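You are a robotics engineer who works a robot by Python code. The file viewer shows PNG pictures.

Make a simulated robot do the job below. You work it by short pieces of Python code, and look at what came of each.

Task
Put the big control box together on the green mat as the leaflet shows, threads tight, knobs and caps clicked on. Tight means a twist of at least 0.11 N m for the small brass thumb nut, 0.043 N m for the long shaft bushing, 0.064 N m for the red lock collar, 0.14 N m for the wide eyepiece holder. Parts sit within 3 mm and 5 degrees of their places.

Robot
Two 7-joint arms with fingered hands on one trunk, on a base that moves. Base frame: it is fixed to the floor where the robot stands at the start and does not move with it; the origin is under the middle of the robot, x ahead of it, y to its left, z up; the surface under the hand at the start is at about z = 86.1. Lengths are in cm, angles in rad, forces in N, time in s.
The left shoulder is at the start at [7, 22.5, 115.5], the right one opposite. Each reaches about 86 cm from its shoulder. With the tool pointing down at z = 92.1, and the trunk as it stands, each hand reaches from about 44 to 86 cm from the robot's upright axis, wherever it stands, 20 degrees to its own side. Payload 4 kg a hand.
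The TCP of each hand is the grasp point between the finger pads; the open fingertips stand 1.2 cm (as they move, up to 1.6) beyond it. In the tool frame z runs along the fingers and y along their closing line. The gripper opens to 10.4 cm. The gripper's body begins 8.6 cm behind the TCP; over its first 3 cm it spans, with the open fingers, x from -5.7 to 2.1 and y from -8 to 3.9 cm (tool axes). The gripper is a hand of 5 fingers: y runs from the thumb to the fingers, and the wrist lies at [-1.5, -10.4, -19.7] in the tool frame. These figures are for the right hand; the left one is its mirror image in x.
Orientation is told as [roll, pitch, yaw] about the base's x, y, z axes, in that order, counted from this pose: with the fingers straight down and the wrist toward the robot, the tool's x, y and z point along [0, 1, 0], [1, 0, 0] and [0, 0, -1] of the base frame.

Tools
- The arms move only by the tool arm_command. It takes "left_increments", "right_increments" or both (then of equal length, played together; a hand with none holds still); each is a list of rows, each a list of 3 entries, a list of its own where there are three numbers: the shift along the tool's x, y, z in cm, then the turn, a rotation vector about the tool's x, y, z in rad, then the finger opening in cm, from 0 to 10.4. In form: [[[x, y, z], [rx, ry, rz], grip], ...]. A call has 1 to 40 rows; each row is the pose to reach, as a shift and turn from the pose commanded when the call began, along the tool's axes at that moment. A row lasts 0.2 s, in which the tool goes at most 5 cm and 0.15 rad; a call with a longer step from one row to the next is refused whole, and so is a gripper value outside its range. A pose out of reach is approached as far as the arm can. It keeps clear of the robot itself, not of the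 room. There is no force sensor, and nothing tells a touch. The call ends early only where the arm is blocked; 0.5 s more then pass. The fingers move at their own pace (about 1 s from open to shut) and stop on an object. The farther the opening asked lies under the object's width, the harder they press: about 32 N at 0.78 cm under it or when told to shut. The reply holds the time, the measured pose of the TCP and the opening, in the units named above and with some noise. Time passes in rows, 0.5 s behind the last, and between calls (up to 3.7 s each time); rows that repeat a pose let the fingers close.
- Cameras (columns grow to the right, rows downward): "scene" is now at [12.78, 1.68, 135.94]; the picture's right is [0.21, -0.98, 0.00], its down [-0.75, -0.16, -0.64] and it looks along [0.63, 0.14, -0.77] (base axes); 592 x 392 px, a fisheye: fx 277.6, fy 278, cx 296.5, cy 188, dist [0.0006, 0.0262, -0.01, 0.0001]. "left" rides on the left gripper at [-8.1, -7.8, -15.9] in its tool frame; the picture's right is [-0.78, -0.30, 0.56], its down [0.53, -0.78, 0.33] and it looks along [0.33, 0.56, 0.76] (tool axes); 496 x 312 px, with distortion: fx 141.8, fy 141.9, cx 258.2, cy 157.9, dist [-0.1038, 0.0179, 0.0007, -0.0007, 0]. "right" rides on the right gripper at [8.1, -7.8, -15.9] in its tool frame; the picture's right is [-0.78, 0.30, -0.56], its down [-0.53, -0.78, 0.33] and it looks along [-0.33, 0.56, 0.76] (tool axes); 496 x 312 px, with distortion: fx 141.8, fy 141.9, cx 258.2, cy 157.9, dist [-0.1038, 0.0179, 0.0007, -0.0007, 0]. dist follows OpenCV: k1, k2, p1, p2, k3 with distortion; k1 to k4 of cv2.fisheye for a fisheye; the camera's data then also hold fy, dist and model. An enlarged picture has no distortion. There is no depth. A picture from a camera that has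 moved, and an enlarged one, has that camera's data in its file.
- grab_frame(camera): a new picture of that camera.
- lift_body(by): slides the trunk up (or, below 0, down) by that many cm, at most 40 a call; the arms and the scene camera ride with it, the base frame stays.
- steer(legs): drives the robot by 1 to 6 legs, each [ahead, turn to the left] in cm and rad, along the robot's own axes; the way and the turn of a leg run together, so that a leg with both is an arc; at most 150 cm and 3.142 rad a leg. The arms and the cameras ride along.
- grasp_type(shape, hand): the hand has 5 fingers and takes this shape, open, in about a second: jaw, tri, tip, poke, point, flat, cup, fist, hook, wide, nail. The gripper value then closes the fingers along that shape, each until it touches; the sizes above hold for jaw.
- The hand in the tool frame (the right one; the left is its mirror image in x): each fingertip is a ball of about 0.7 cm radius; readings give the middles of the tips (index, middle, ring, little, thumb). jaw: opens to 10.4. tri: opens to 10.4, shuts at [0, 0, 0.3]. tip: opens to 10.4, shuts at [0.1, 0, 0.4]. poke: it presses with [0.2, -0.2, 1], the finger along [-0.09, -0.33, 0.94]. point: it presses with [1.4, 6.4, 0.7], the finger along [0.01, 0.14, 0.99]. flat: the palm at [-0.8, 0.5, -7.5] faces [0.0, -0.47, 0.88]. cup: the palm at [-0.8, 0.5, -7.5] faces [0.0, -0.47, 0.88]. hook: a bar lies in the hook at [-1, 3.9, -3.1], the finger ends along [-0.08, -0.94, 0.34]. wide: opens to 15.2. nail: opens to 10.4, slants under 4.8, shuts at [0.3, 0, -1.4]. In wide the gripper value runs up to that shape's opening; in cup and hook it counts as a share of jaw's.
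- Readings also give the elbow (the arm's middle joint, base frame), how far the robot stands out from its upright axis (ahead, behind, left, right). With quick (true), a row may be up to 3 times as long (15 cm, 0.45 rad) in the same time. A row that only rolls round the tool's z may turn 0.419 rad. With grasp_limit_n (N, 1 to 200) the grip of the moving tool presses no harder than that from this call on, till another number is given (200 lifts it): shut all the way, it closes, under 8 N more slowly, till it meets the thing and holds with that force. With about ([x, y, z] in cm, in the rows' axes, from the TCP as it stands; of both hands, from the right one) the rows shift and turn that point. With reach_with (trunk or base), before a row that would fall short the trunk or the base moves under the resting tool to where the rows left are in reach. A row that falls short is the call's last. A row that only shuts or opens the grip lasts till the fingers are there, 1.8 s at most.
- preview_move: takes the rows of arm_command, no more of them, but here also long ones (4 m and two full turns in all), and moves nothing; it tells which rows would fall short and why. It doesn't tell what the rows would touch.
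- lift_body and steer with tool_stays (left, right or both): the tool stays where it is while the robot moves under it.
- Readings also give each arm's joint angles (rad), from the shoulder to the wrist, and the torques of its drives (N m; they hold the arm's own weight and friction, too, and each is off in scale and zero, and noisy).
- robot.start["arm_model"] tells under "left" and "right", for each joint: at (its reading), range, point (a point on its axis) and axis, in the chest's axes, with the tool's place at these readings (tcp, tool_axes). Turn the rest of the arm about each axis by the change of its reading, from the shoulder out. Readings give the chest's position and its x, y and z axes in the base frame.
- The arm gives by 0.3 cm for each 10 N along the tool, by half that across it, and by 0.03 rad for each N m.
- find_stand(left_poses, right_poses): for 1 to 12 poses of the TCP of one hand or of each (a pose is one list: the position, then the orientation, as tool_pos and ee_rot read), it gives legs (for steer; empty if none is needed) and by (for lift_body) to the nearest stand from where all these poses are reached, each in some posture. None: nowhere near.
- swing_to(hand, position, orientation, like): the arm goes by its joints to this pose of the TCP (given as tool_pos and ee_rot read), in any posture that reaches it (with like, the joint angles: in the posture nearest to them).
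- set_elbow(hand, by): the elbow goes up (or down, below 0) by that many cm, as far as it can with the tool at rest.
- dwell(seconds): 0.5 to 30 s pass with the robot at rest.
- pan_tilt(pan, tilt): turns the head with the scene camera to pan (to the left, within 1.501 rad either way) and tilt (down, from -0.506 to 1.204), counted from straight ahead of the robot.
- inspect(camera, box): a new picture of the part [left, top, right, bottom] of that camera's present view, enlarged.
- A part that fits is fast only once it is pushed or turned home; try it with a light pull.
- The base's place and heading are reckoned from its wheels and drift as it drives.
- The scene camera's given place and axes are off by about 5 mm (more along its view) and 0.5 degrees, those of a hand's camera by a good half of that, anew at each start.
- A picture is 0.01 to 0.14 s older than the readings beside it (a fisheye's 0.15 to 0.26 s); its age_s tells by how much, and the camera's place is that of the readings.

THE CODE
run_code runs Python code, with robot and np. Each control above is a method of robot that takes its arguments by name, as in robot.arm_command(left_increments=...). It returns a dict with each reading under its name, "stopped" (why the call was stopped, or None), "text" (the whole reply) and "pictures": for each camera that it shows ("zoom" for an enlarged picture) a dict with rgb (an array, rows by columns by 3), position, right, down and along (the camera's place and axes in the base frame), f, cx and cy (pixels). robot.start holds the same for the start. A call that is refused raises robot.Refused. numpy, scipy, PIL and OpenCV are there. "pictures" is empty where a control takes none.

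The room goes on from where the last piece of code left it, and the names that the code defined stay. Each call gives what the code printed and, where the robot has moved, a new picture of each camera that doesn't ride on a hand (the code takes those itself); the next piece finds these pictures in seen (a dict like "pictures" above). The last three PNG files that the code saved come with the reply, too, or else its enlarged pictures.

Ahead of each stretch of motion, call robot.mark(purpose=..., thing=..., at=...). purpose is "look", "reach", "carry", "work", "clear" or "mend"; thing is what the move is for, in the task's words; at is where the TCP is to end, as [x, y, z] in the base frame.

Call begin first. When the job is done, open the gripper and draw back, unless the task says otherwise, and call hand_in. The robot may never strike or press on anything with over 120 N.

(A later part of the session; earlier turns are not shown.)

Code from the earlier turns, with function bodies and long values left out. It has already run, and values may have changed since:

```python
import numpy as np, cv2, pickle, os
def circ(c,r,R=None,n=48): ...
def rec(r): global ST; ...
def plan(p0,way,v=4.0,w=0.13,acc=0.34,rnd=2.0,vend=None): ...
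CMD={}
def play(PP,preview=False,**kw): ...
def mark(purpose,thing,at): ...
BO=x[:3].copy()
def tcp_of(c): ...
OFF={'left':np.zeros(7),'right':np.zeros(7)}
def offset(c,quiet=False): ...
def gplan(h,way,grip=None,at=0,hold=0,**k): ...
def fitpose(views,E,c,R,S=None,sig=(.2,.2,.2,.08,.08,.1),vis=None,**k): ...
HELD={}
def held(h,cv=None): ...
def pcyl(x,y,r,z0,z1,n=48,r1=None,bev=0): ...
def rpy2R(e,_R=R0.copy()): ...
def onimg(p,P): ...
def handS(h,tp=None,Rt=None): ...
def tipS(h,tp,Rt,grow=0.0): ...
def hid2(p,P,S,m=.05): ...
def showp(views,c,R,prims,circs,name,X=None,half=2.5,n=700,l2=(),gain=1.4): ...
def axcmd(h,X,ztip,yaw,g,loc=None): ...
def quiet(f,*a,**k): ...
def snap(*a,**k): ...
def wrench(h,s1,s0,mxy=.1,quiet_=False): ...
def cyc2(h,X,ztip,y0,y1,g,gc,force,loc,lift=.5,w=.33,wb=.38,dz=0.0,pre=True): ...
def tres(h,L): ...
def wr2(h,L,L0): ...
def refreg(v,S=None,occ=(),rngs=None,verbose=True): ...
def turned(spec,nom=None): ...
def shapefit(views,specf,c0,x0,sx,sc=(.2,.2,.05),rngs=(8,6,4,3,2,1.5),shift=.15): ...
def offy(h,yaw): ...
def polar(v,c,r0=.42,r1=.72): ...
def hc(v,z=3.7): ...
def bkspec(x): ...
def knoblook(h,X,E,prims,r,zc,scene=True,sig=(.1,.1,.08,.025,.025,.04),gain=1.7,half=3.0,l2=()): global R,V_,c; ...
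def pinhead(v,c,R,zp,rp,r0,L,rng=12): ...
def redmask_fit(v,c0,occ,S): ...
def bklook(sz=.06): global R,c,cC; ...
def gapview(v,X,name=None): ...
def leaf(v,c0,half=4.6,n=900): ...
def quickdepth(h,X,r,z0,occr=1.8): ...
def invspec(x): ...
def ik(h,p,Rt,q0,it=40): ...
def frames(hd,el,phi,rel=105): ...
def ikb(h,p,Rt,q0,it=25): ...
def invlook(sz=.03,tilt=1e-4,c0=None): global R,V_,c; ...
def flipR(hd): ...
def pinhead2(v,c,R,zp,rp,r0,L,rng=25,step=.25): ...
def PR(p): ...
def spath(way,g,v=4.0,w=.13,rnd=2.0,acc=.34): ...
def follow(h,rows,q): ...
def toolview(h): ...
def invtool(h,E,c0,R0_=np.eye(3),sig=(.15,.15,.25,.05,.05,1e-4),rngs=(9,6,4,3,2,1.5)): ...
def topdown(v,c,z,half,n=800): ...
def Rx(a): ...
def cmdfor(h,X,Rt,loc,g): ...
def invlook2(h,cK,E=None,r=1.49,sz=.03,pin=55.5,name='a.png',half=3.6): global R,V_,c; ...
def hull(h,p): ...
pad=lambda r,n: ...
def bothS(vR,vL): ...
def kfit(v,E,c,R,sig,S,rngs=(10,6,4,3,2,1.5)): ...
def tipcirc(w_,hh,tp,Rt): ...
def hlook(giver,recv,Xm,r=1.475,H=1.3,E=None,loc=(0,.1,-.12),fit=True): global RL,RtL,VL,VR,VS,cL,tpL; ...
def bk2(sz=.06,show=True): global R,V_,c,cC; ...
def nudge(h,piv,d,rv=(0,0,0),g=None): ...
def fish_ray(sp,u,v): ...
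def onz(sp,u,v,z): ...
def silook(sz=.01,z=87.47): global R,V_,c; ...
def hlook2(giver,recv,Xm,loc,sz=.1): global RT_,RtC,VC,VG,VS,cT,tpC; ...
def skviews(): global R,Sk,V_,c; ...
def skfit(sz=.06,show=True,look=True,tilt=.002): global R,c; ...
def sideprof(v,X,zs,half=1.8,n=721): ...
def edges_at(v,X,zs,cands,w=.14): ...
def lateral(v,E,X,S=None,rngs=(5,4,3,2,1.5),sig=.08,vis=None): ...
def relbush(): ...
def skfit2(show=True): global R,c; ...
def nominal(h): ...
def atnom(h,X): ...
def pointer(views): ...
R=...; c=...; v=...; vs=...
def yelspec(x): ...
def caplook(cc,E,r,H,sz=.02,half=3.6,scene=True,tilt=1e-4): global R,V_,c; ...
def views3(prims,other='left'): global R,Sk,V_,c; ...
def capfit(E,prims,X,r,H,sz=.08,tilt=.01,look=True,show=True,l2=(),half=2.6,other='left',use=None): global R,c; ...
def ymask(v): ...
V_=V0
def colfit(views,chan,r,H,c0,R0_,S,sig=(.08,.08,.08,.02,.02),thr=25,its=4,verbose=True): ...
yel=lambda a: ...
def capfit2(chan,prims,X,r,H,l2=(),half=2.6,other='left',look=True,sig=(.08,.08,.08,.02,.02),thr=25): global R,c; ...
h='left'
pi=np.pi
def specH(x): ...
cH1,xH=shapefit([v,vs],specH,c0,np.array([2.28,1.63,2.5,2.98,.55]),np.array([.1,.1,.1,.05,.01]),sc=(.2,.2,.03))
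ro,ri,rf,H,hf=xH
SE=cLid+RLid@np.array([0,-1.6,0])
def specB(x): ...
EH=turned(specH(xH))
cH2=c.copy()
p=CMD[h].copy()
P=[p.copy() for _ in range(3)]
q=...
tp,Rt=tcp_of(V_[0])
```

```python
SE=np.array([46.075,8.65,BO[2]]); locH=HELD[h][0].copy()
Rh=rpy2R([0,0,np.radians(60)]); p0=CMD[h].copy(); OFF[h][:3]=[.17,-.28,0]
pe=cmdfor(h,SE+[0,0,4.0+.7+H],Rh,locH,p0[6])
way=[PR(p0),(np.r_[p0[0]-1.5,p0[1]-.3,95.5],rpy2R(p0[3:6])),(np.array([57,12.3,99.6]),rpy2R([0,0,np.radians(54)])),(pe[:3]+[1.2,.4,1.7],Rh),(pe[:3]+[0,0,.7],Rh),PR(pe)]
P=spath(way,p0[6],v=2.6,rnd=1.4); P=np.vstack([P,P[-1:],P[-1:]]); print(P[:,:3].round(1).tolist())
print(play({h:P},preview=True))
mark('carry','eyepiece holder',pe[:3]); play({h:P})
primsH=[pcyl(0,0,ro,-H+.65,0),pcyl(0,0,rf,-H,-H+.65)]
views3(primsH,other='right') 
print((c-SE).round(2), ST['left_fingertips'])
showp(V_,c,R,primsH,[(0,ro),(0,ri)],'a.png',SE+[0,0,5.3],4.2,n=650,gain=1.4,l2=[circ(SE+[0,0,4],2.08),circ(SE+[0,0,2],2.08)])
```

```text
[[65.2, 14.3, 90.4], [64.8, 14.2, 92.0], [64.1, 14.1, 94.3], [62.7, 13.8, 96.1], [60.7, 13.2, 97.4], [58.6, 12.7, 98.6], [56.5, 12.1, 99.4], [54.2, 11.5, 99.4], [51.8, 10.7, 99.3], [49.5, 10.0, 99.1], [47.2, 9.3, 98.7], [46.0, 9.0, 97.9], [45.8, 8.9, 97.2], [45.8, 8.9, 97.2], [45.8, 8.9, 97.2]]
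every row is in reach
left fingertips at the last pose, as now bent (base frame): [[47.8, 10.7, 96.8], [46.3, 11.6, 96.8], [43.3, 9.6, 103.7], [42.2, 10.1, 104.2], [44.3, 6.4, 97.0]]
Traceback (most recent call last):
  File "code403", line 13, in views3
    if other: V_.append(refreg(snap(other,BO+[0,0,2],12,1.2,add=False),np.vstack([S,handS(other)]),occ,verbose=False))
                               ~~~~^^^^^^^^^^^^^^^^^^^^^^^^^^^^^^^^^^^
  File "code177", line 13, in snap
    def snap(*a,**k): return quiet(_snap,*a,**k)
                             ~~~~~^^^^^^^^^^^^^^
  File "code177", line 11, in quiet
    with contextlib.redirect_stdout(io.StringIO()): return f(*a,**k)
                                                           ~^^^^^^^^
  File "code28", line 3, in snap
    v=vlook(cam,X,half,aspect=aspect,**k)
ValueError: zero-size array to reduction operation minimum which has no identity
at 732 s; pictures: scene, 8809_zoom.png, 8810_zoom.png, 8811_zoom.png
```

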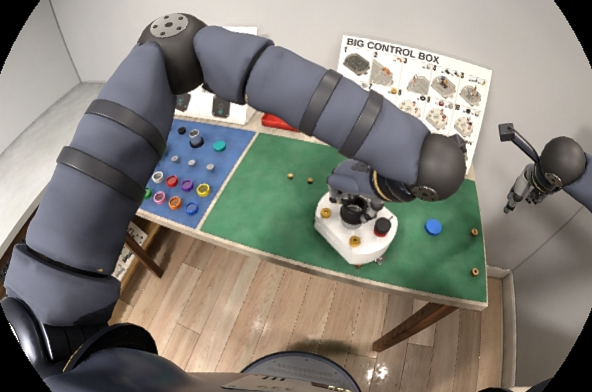

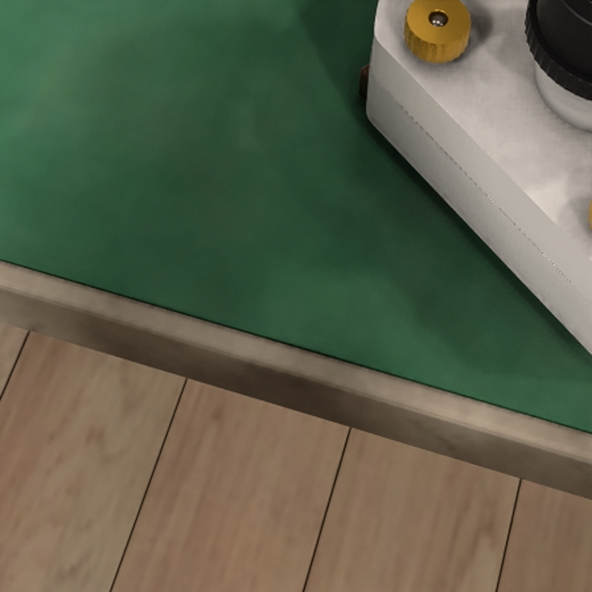

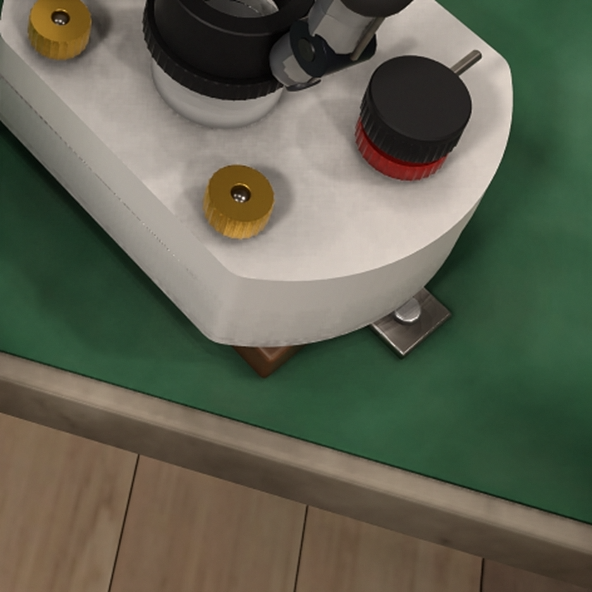

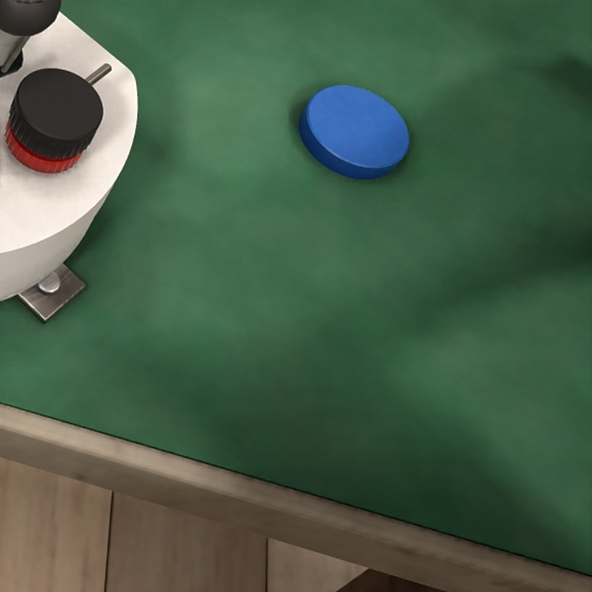

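```python
def partfit(E,prims,X,H,circs,l2=(),half=3.6,other=None,look=True,sig=(.12,.12,.12,.03,.03,1e-4),zc=5.3,gain=1.4):
    global c,R
    if look: views3(prims,other)
    c,R=held(h,V_[0]); pr=c-X
    c,R=fitpose(V_,E,c,R,None,sig,lambda p,P:~hid2(p,P,Sk)&onimg(p,P),rngs=(8,6,4,3,2,1.5)); tp,Rt=tcp_of(V_[0])
    print('pred',pr.round(2),'top',(c-X).round(3),'bottom',(c-H*R[:,2]-X).round(3),'lean',np.degrees(R[:2,2]).round(1),'in tool',(Rt.T@(c-tp)).round(2),'off',OFF[h][:3].round(2))
    showp(V_,c,R,prims,circs,'a.png',X+[0,0,zc],half,n=850,gain=gain,l2=l2)
L2B=[circ(SE+[0,0,4],2.08),circ(SE+[0,0,2],2.08),circ(SE+[0,0,4],1.49)]
partfit(EH,primsH,SE,H,[(0,ro),(0,ri)],l2=L2B,half=4.0)
s0=dict(ST)
```

```text
fit: [('82/154', 0.51), ('93/154', 0.28)]
pred [-0.23 -0.01  7.61] top [-0.231 -0.006  7.594] bottom [-0.291  0.045  4.622] lean [ 1.2 -1. ] in tool [-0.09  0.12 -0.55] off [-0.07 -0.29 -0.06]
at 732 s; pictures: a.png
```

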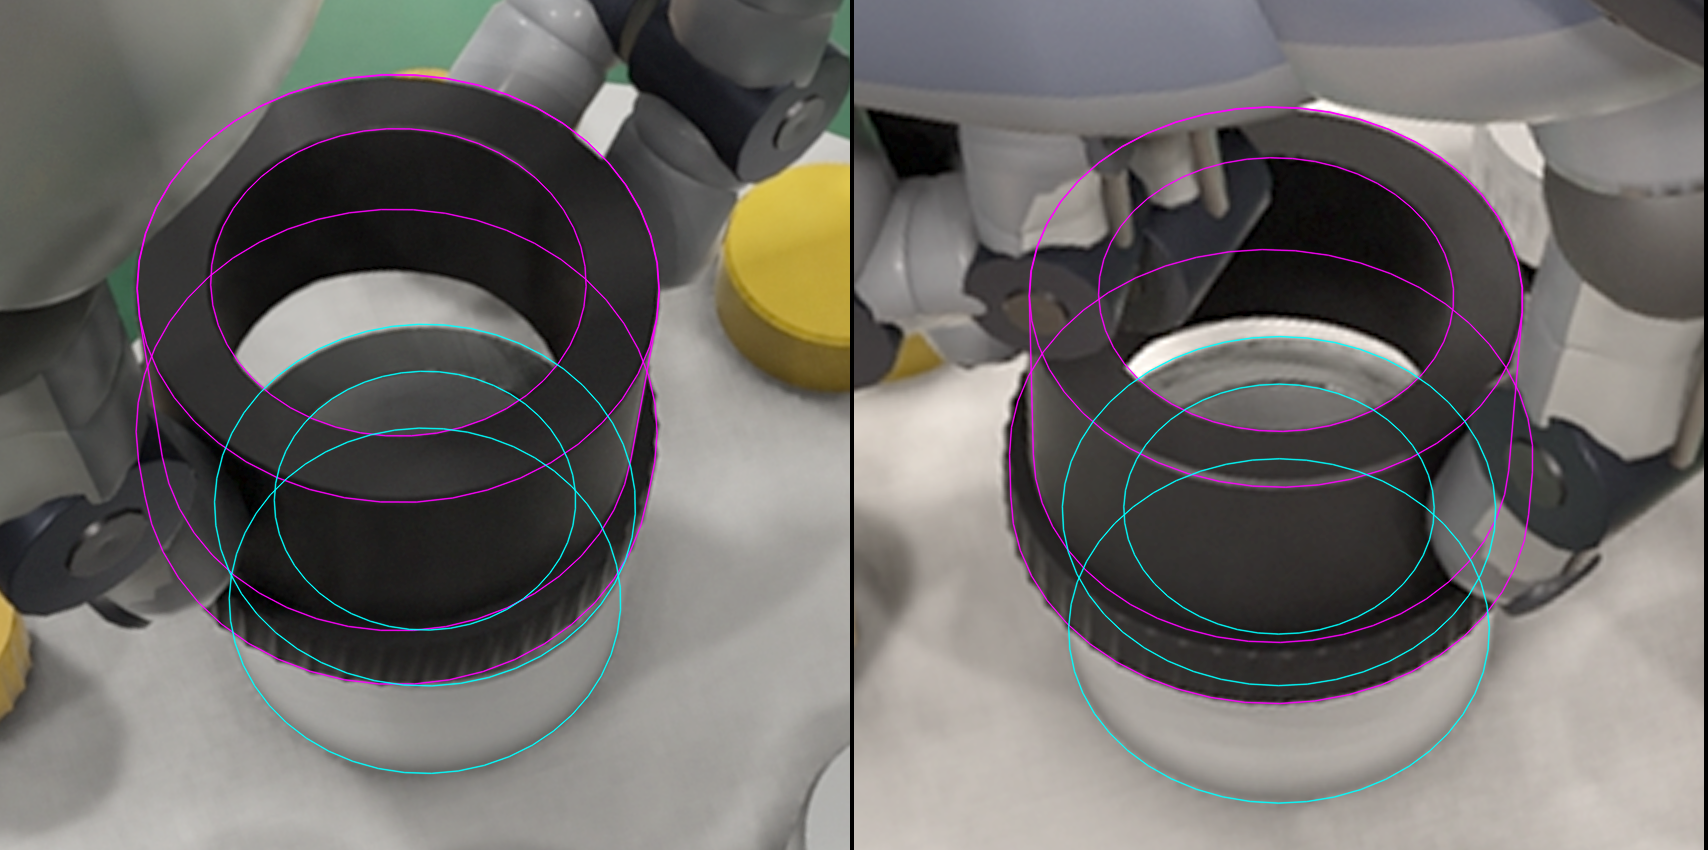

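```python
p=nudge(h,c-H*R[:,2],[.27,-.04,-.38],(-1.0,-1.2,0)); mark('carry','eyepiece holder',p[:3])
play({h:np.array([(CMD[h]+p)/2,p,p,p])})
partfit(EH,primsH,SE,H,[(0,ro),(0,ri)],l2=L2B,half=3.6); s0=dict(ST)
```

```text
fit: [('92/154', 0.5), ('62/147', 0.49)]
pred [0.   0.01 7.32] top [-0.049  0.034  7.334] bottom [ 0.002 -0.043  4.362] lean [-1.   1.5] in tool [-0.03  0.11 -0.58] off [-0.04 -0.28  0.03]
at 733 s; pictures: scene, a.png
```

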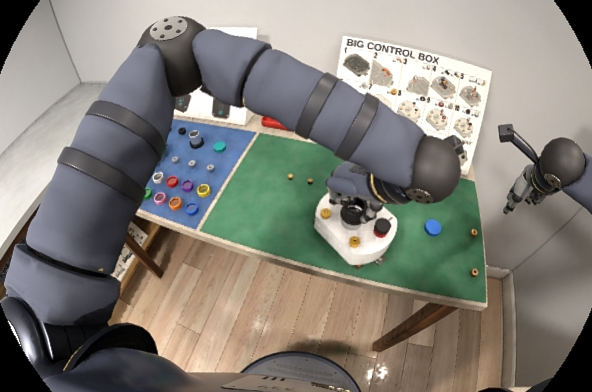

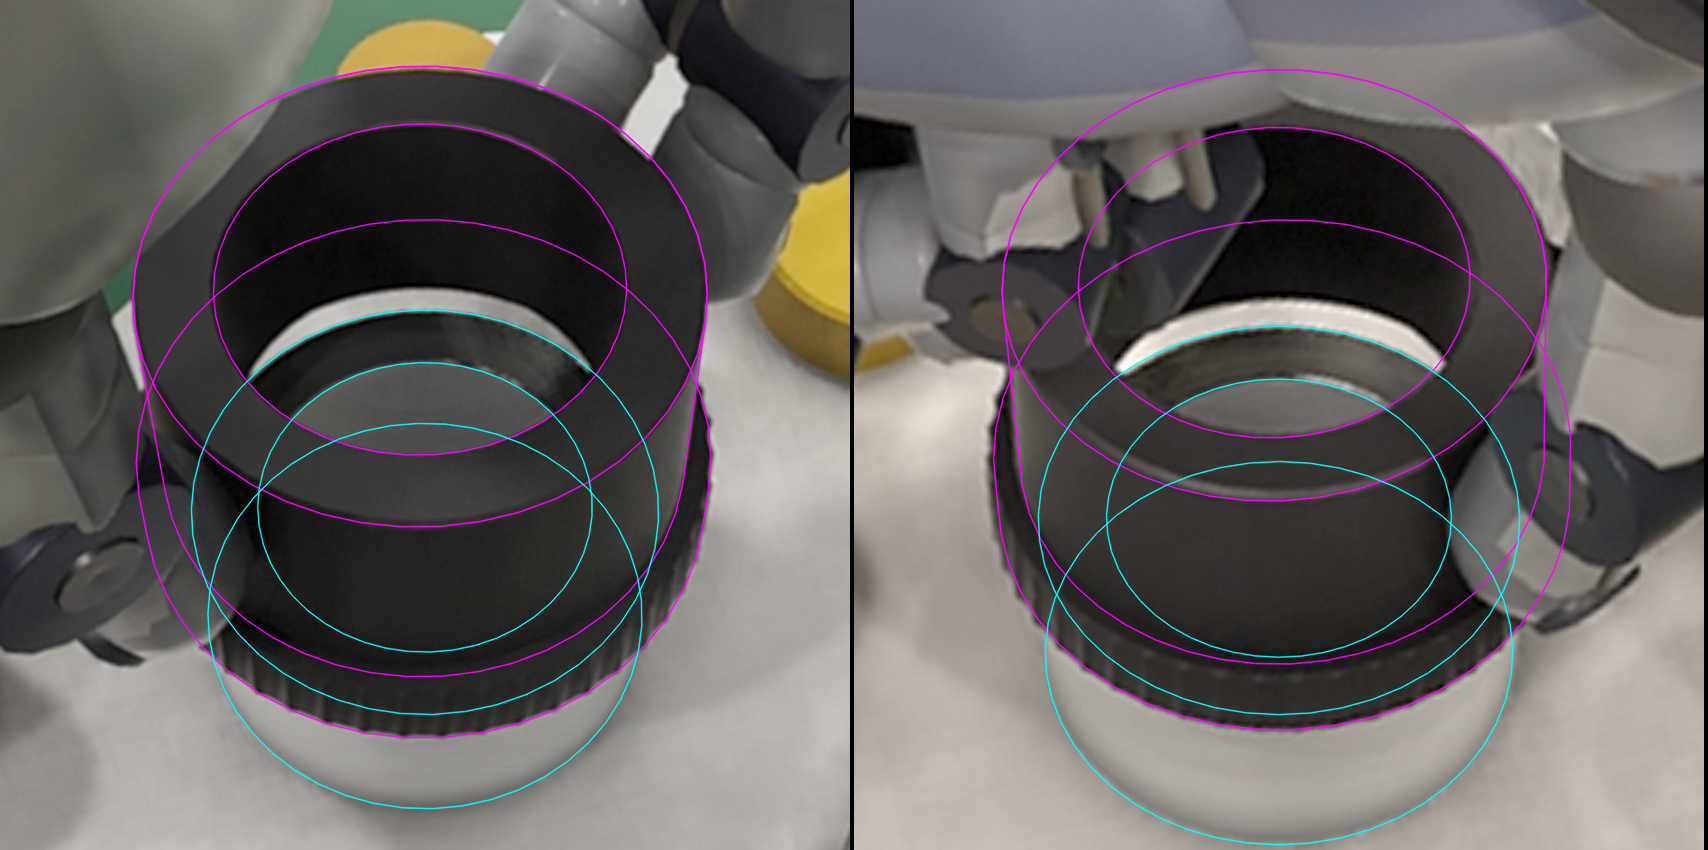

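```python
def specH2(x):
    ro,ri,rf,H,dd=x
    return ([(-.03,ro,pi*.55,pi*1.45),(0,ri,0,2*pi),(-H,rf,-pi*.42,pi*.42),(-dd,ri,pi-.85,pi+.85)],[(ro,-2.0,-.2),(rf,-2.9,-2.4)])
cc,xH2=shapefit([v,vs],specH2,cH1,np.r_[xH[:4],2.17],np.array([.02,.02,.02,.02,.1]),sc=(.05,.05,.03))
EH=turned(specH2(xH2))
for vv in (V_[:1],V_[1:],V_):
    c1,R1=fitpose(vv,EH,c,np.eye(3),None,(.08,.08,.05,.03,.03,1e-4),lambda p,P:~hid2(p,P,Sk)&onimg(p,P),rngs=(5,4,3,2,1.5))
    print('top',(c1-SE).round(3),'bottom',(c1-H*R1[:,2]-SE).round(3),'lean',np.degrees(R1[:2,2]).round(1))
showp(V_,c1,R1,primsH,[(0,ro),(0,ri),(-xH2[4],ri)],'a.png',SE+[0,0,5.5],3.1,n=950,gain=1.8)
print(np.degrees(CMD[h][3:6]),ST['left_ee_rot'] if 'left_ee_rot' in ST else ST.keys())
```

```text
fit: [('132/197', 0.34), ('131/197', 0.2)]
[65.335 13.993 89.076  2.234  1.608  2.455  2.975  2.142  0.074  0.197  0.017]
  fit: [('105/174', 0.47)]
top [-0.057  0.059  7.293] bottom [ 0.001 -0.019  4.321] lean [-1.1  1.5]
  fit: [('103/169', 0.25)]
top [-0.084 -0.018  7.414] bottom [-0.072 -0.003  4.441] lean [-0.2 -0.3]
  fit: [('98/174', 0.53), ('68/169', 0.51)]
top [-0.048  0.034  7.332] bottom [-0.001 -0.046  4.361] lean [-0.9  1.5]
[-1.539  0.266 59.996] [-0.027, 0.01, 1.048]
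at 733 s; pictures: a.png
```

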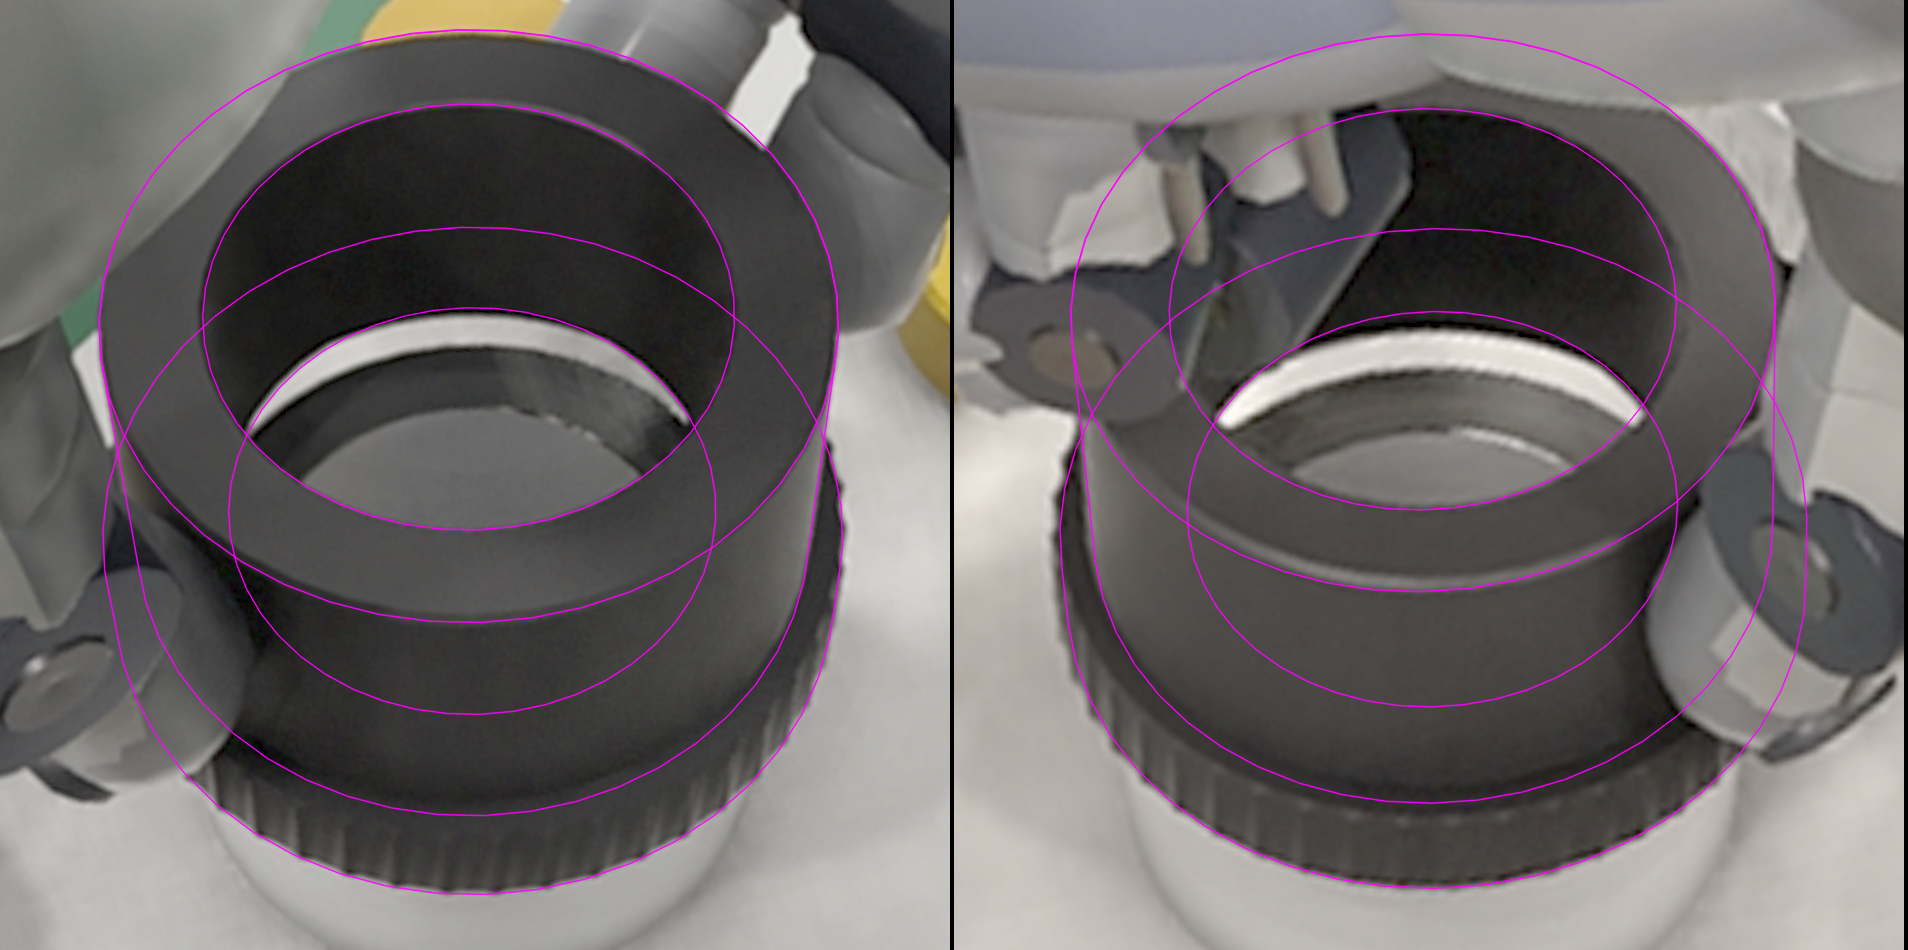

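```python
p=nudge(h,c-H*R[:,2],[0.01,.02,-.52],(.4,.3,0)); mark('carry','eyepiece holder',p[:3]); a0=CMD[h].copy()
play({h:np.array([a0+(p-a0)*f for f in (.4,.75,1,1,1)])}); wr2(h,ST,s0)
partfit(EH,primsH,SE,H,[(0,ro),(0,ri)],l2=L2B,half=3.4,zc=4.8)
```

```text
F tool [-0.8  0.3  0.7] Mz -0.033 +- 0.064 res [ 0.1 -0.2 -0.1 -0.   0.  -0.   0. ]
  fit: [('97/177', 0.46), ('84/176', 0.45)]
pred [ 0.12 -0.04  6.83] top [ 0.122 -0.027  6.803] bottom [ 0.071 -0.021  3.831] lean [ 1.  -0.1] in tool [-0.09  0.13 -0.54] off [ 0.05 -0.33  0.06]
at 734 s; pictures: scene, a.png
```

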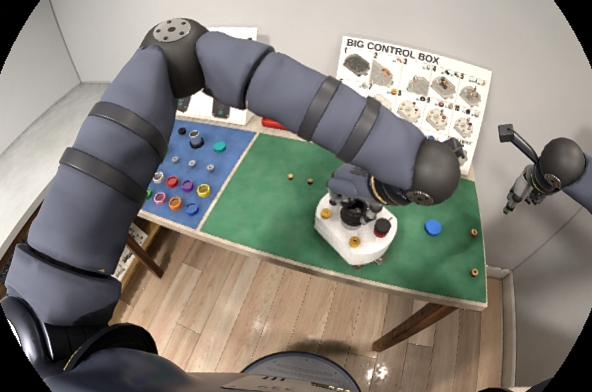

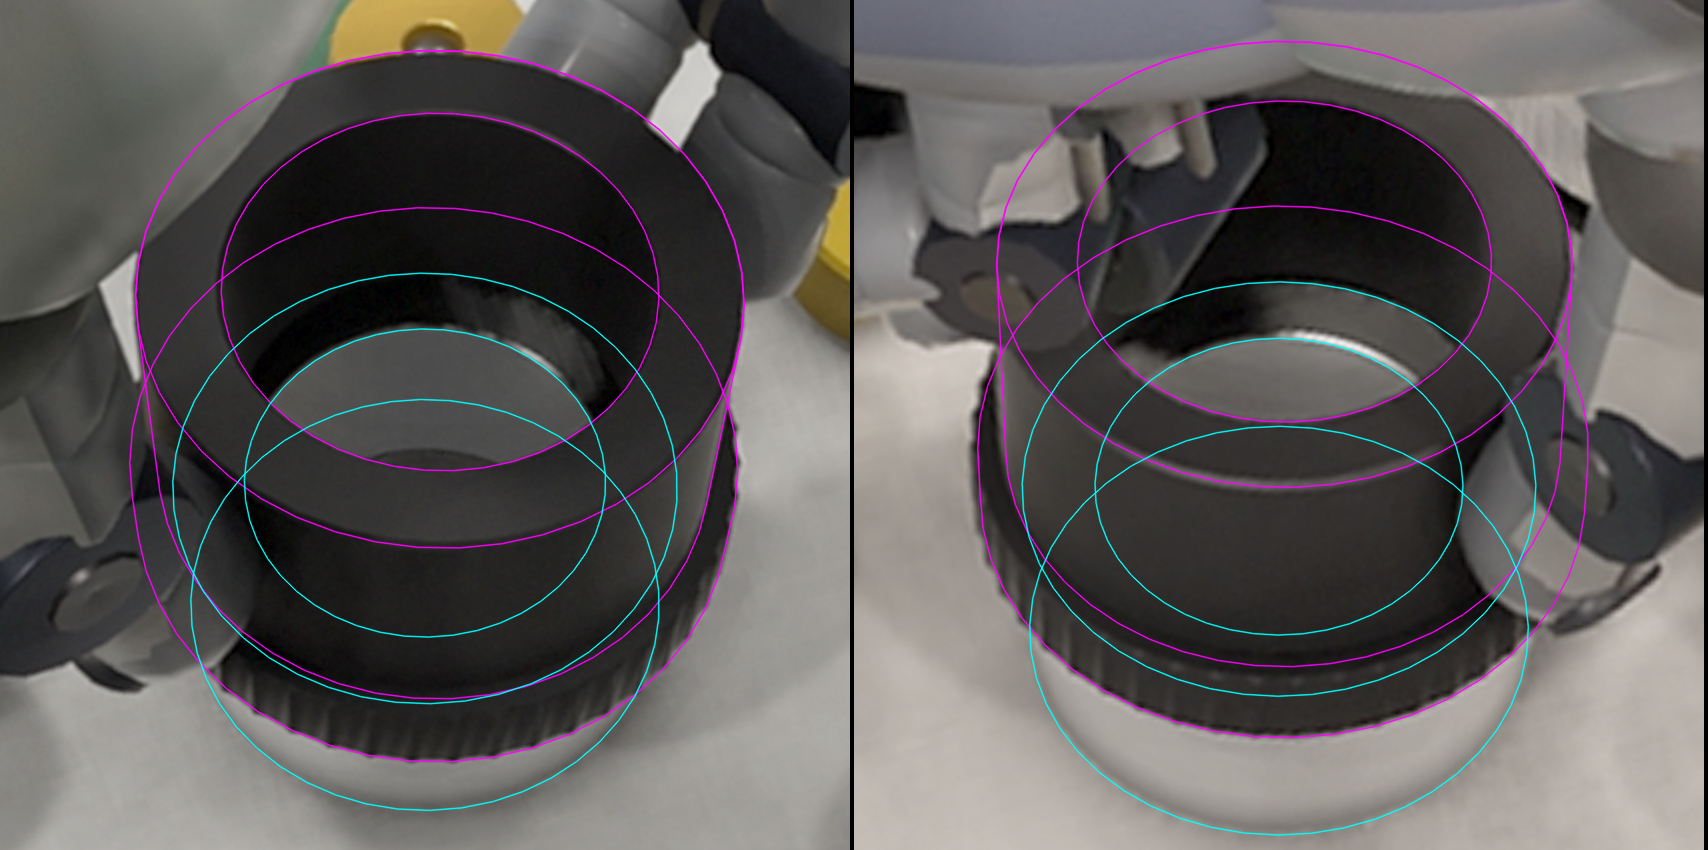

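```python
p=nudge(h,c-H*R[:,2],[-.05,.02,-.3],(0,-.4,0)); mark('carry','eyepiece holder',p[:3]); a0=CMD[h].copy()
play({h:np.array([a0+(p-a0)*f for f in (.5,1,1,1)])}); wr2(h,ST,s0)
partfit(EH,primsH,SE,H,[(0,ro),(0,ri)],l2=L2B,half=3.4,zc=4.8); print(np.array(ST['left_fingertips'])[[0,1,4]].tolist())
```

```text
F tool [-1.2  1.5  1.8] Mz 0.007 +- 0.065 res [-0.3  0.6  0.1  0.9 -0.2  0.   0.1]
  fit: [('102/176', 0.42), ('94/176', 0.32)]
pred [ 0.04 -0.01  6.54] top [ 0.006 -0.027  6.517] bottom [ 0.027 -0.006  3.544] lean [-0.4 -0.4] in tool [-0.07  0.09 -0.54] off [ 0.04 -0.32  0.07]
[[-0.82, 2.68, 0.43], [0.92, 2.72, 0.43], [0.05, -2.78, 0.2]]
at 735 s; pictures: scene, a.png
```

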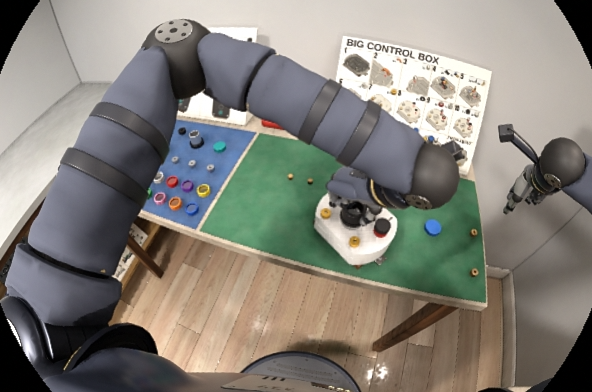

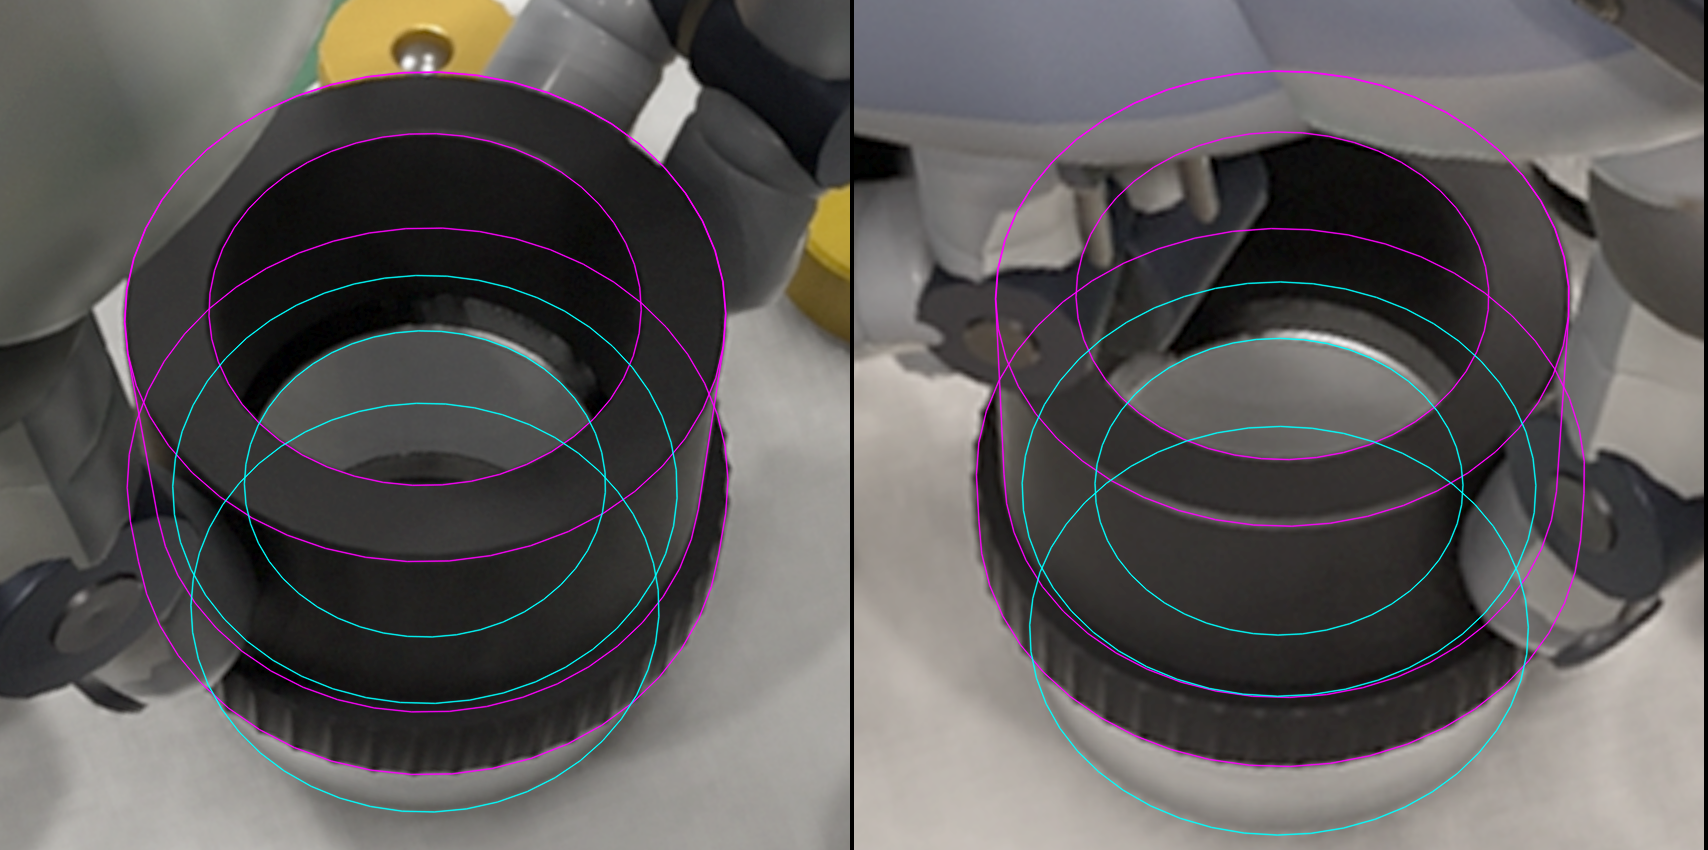

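```python
locH=np.array([-.05,.08,0]); a0=CMD[h].copy(); zt=a0[2]-BO[2]-.41; print(zt)
d0=a0-axcmd(h,SE,zt,60,a0[6],locH); d0[5]=0; print(d0.round(3))
sw=lambda a,b,w:np.degrees(plan(np.r_[0,0,0,0,0,np.radians(a),0],[np.r_[0,0,0,0,0,np.radians(b),0]],w=w,acc=.5)[:,5])
rows=[a0+np.r_[0,0,-.08,0,0,0,0]]+[axcmd(h,SE,zt-.08-.05*(60-y)/250,y,a0[6],locH)+d0*max(0,1-(60-y)/80) for y in sw(60,-190,.3)]
rows=np.array(rows); print(play({h:rows},preview=True,quick=True) if False else len(rows))
mark('work','eyepiece holder',rows[-1][:3]); play({h:rows},quick=True); wr2(h,ST,s0)
print(ST['left_fingertips'],ST['left_joint angles'] if 'left_joint angles' in ST else '')
def holdlook(z=None,zc=4.8):
    global c,R,V_,Sk
    v=snap(h,BO+[1.5,-1.5,2],11,1.2,add=False); S=handS(h,*tcp_of(v)); c0=SE+[0,0,z]; occ=[(P*1.1)+c0 for P in primsH]; v=refreg(v,S,occ,verbose=False); offset(v,quiet=True)
    V_=[v,refreg(snap('scene',BO+[0,0,2],12,1.2,add=False),S,occ,verbose=False)]; Sk=tipS(h,*tcp_of(v),.12); tp,Rt=tcp_of(v)
    vis=lambda p,P:~hid2(p,P,Sk)&onimg(p,P)
    for vv in (V_[1:],V_[:1]):
        c,R=fitpose(vv,EH,c0,np.eye(3),None,(.015,.015,.15,.004,.004,1e-4),vis,rngs=(10,6,4,3,2,1.5)); print('   top',(c-SE).round(3))
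    print('in tool',(Rt.T@(c-tp)).round(2),'off',OFF[h][:3].round(2),'offy',offy(h,np.degrees(CMD[h][5])).round(2))
    showp(V_,c,R,primsH,[(0,ro),(0,ri)],'a.png',SE+[0,0,zc],3.6,n=800,gain=1.4,l2=L2B[1:])
holdlook(6.45)
```

```text
5.494201234362588
[ 0.14   0.007  0.    -0.025 -0.002  0.     0.   ]
17
  F tool [ 0.1  1.7 -0.7] Mz 0.042 +- 0.057 res [-0.8 -0.1  1.5  2.1 -1.  -0.   0.4]
[[-0.85, 2.62, 0.36], [0.93, 2.51, 0.43], [2.52, -0.37, -6.47], [3.77, -0.6, -6.97], [0.05, -2.78, 0.2]] [1.672, -0.035, -1.7, 1.192, 2.185, -1.937, -2.3]
  fit: [('30/77', 0.41)]
   top [-0.001 -0.156  6.607]
  fit: [('89/153', 0.35)]
   top [0.014 0.008 6.471]
in tool [ 0.01  0.04 -0.58] off [ 0.17 -0.13  0.11] offy [ 0.19 -0.2   0.  ]
at 738 s; pictures: scene, a.png
```

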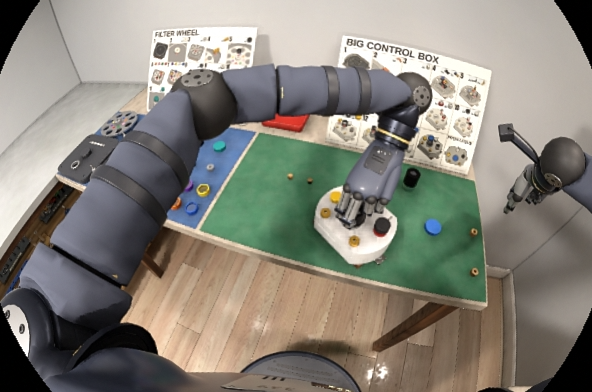

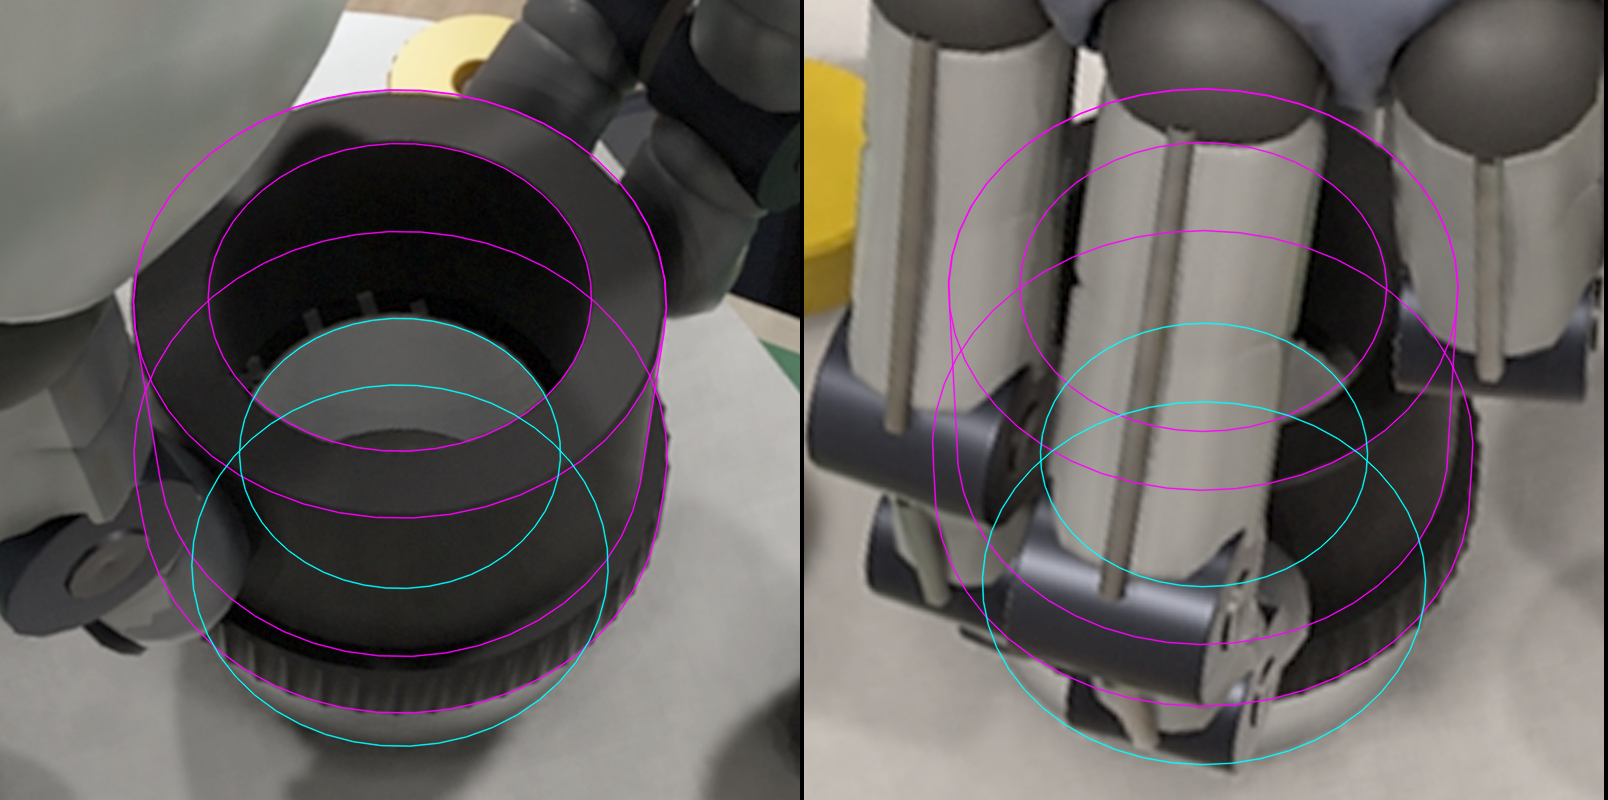

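```python
locH=np.array([-.03,.06,0]); zt=5.36
for k in range(2):
    mark('work','eyepiece holder',SE+[0,0,zt+.4]); t=cyc2(h,SE,zt,70,-190,5.0,3.7,6,locH,lift=.35,dz=-.055); zt-=.055
    if abs(t[4,0])>.35 or t[4,1]>-2.3: print('drag'); break
holdlook(6.36); wr2(h,ST,s0); s190=dict(ST)
```

```text
t 746.3 tq [-0.14, 0.67, -0.91, 0.12] tips [[-0.8, 2.58, 0.41], [0.97, 2.5, 0.4], [0.01, -2.88, 0.31]]
  t 754.1 tq [0.01, 0.31, -0.7, 0.13] tips [[-0.81, 2.66, 0.42], [0.92, 2.7, 0.41], [0.01, -2.88, 0.31]]
  fit: [('29/76', 0.41)]
   top [ 0.002 -0.175  6.476]
  fit: [('82/156', 0.45)]
   top [0.077 0.037 6.432]
in tool [-0.03 -0.07 -0.65] off [ 0.14 -0.15  0.12] offy [ 0.19 -0.2   0.  ]
  F tool [-1.2  1.3  1.6] Mz 0.075 +- 0.057 res [-1.2 -0.9  0.9  0.2 -0.5 -0.2  0.2]
at 754 s; pictures: scene, a.png
```

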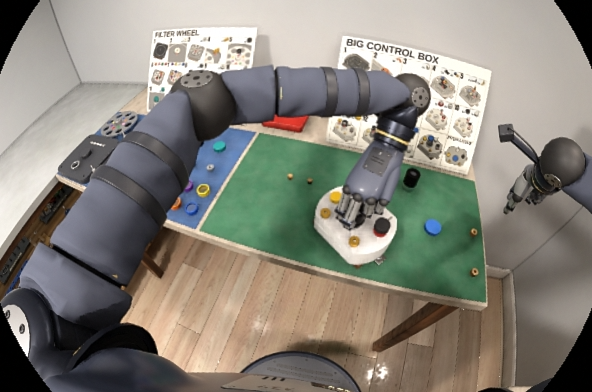

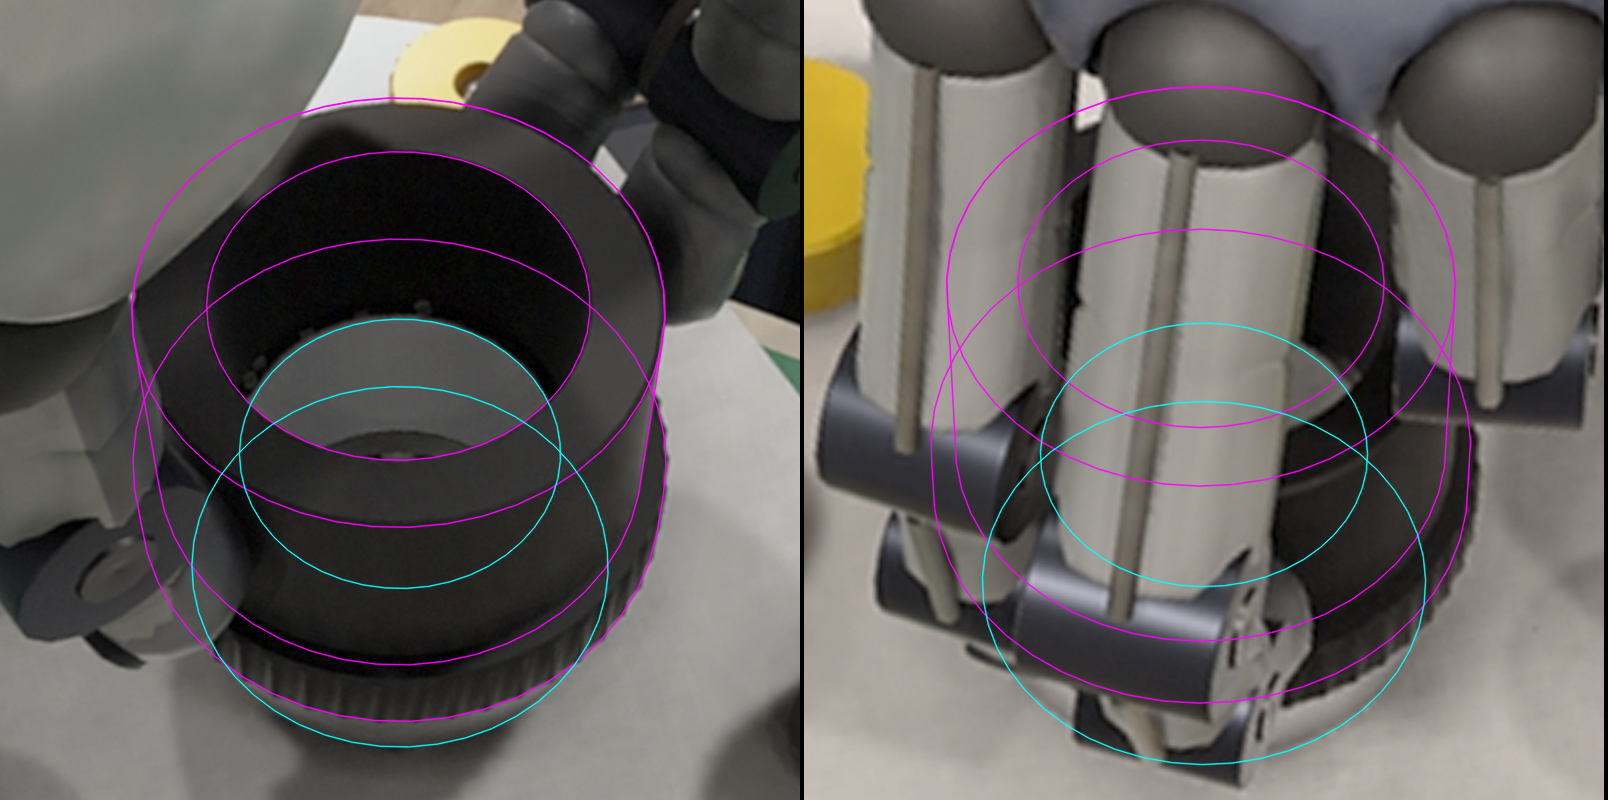

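```python
def holdz(v,z):
    c_,R_=quiet(fitpose,[v],EH,SE+[0,0,z],np.eye(3),None,(.002,.002,.15,.001,.001,1e-4),lambda p,P:~hid2(p,P,Sk)&onimg(p,P),rngs=(10,6,4,3,2,1.5)); return c_
def holdlook(z,zc=4.8):
    global c,R,V_,Sk
    v=snap(h,BO+[1.5,-1.5,2],11,1.2,add=False); S=handS(h,*tcp_of(v)); occ=[(P*1.1)+SE+[0,0,z] for P in primsH]; v=refreg(v,S,occ,verbose=False); offset(v,quiet=True)
    V_=[v]; Sk=tipS(h,*tcp_of(v),.12); tp,Rt=tcp_of(v); c=holdz(v,z); R=np.eye(3)
    print('top',(c-SE).round(3),'in tool',(Rt.T@(c-tp)).round(2),'off',OFF[h][:3].round(2))
    showp(V_,c,R,primsH,[(0,ro),(0,ri)],'a.png',SE+[0,0,zc],3.6,n=800,gain=1.6,l2=L2B[1:])
print((holdz(V_[0],6.35)-SE).round(3))
mark('work','eyepiece holder',SE+[0,0,zt+.4]); t=cyc2(h,SE,zt,70,-190,5.0,3.7,6,locH,lift=.35,dz=-.06); zt-=.06
holdlook(6.28); wr2(h,ST,s190)
```

```text
[0.037 0.025 6.369]
  t 762.0 tq [-0.18, 0.64, -0.9, 0.15] tips [[-0.81, 2.66, 0.42], [0.92, 2.54, 0.34], [-0.16, -2.88, 0.25]]
top [0.025 0.011 6.278] in tool [-0.05 -0.02 -0.62] off [ 0.13 -0.19  0.06]
  F tool [ 0.2  1.6 -0. ] Mz 0.022 +- 0.057 res [ 0.   1.1  0.7  1.7 -0.3  0.2  0.1]
at 762 s; pictures: scene, a.png
```

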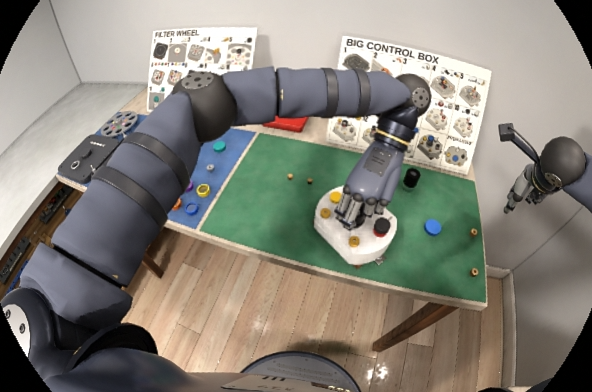

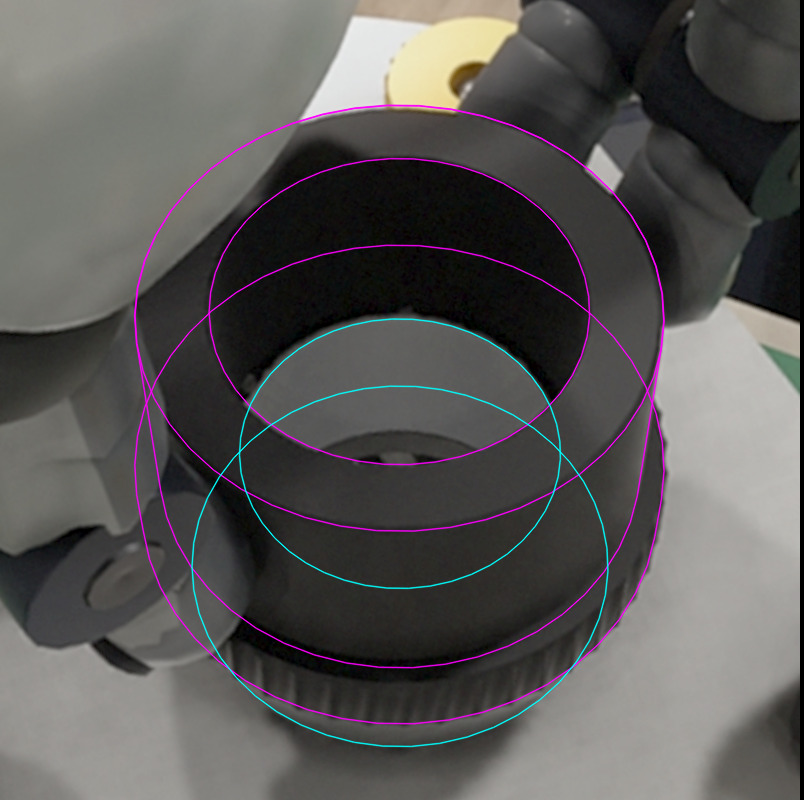

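```python
def mz():
    a=dict(ST); b=dict(ST); a[h+'_joint torques']=tres(h,ST); b[h+'_joint torques']=tres(h,s0); w,Rt=wrench(h,a,b,quiet_=True); return round(float(w[5]),2)
mark('work','eyepiece holder',SE+[0,0,zt+.4]); t=cyc2(h,SE,zt,70,-60,5.0,3.7,6,locH,lift=.35,dz=-.03); zt-=.03; print(mz())
holdlook(6.24)
```

```text
t 768.9 tq [-0.64, -0.19, 0.26, -0.03] tips [[-0.88, 2.67, 0.38], [0.91, 2.64, 0.36], [-0.01, -2.72, 0.34]]
-0.06
top [ 0.    -0.005  6.249] in tool [ 0.03  0.14 -0.61] off [ 0.01 -0.16  0.07]
at 769 s; pictures: scene, a.png
```

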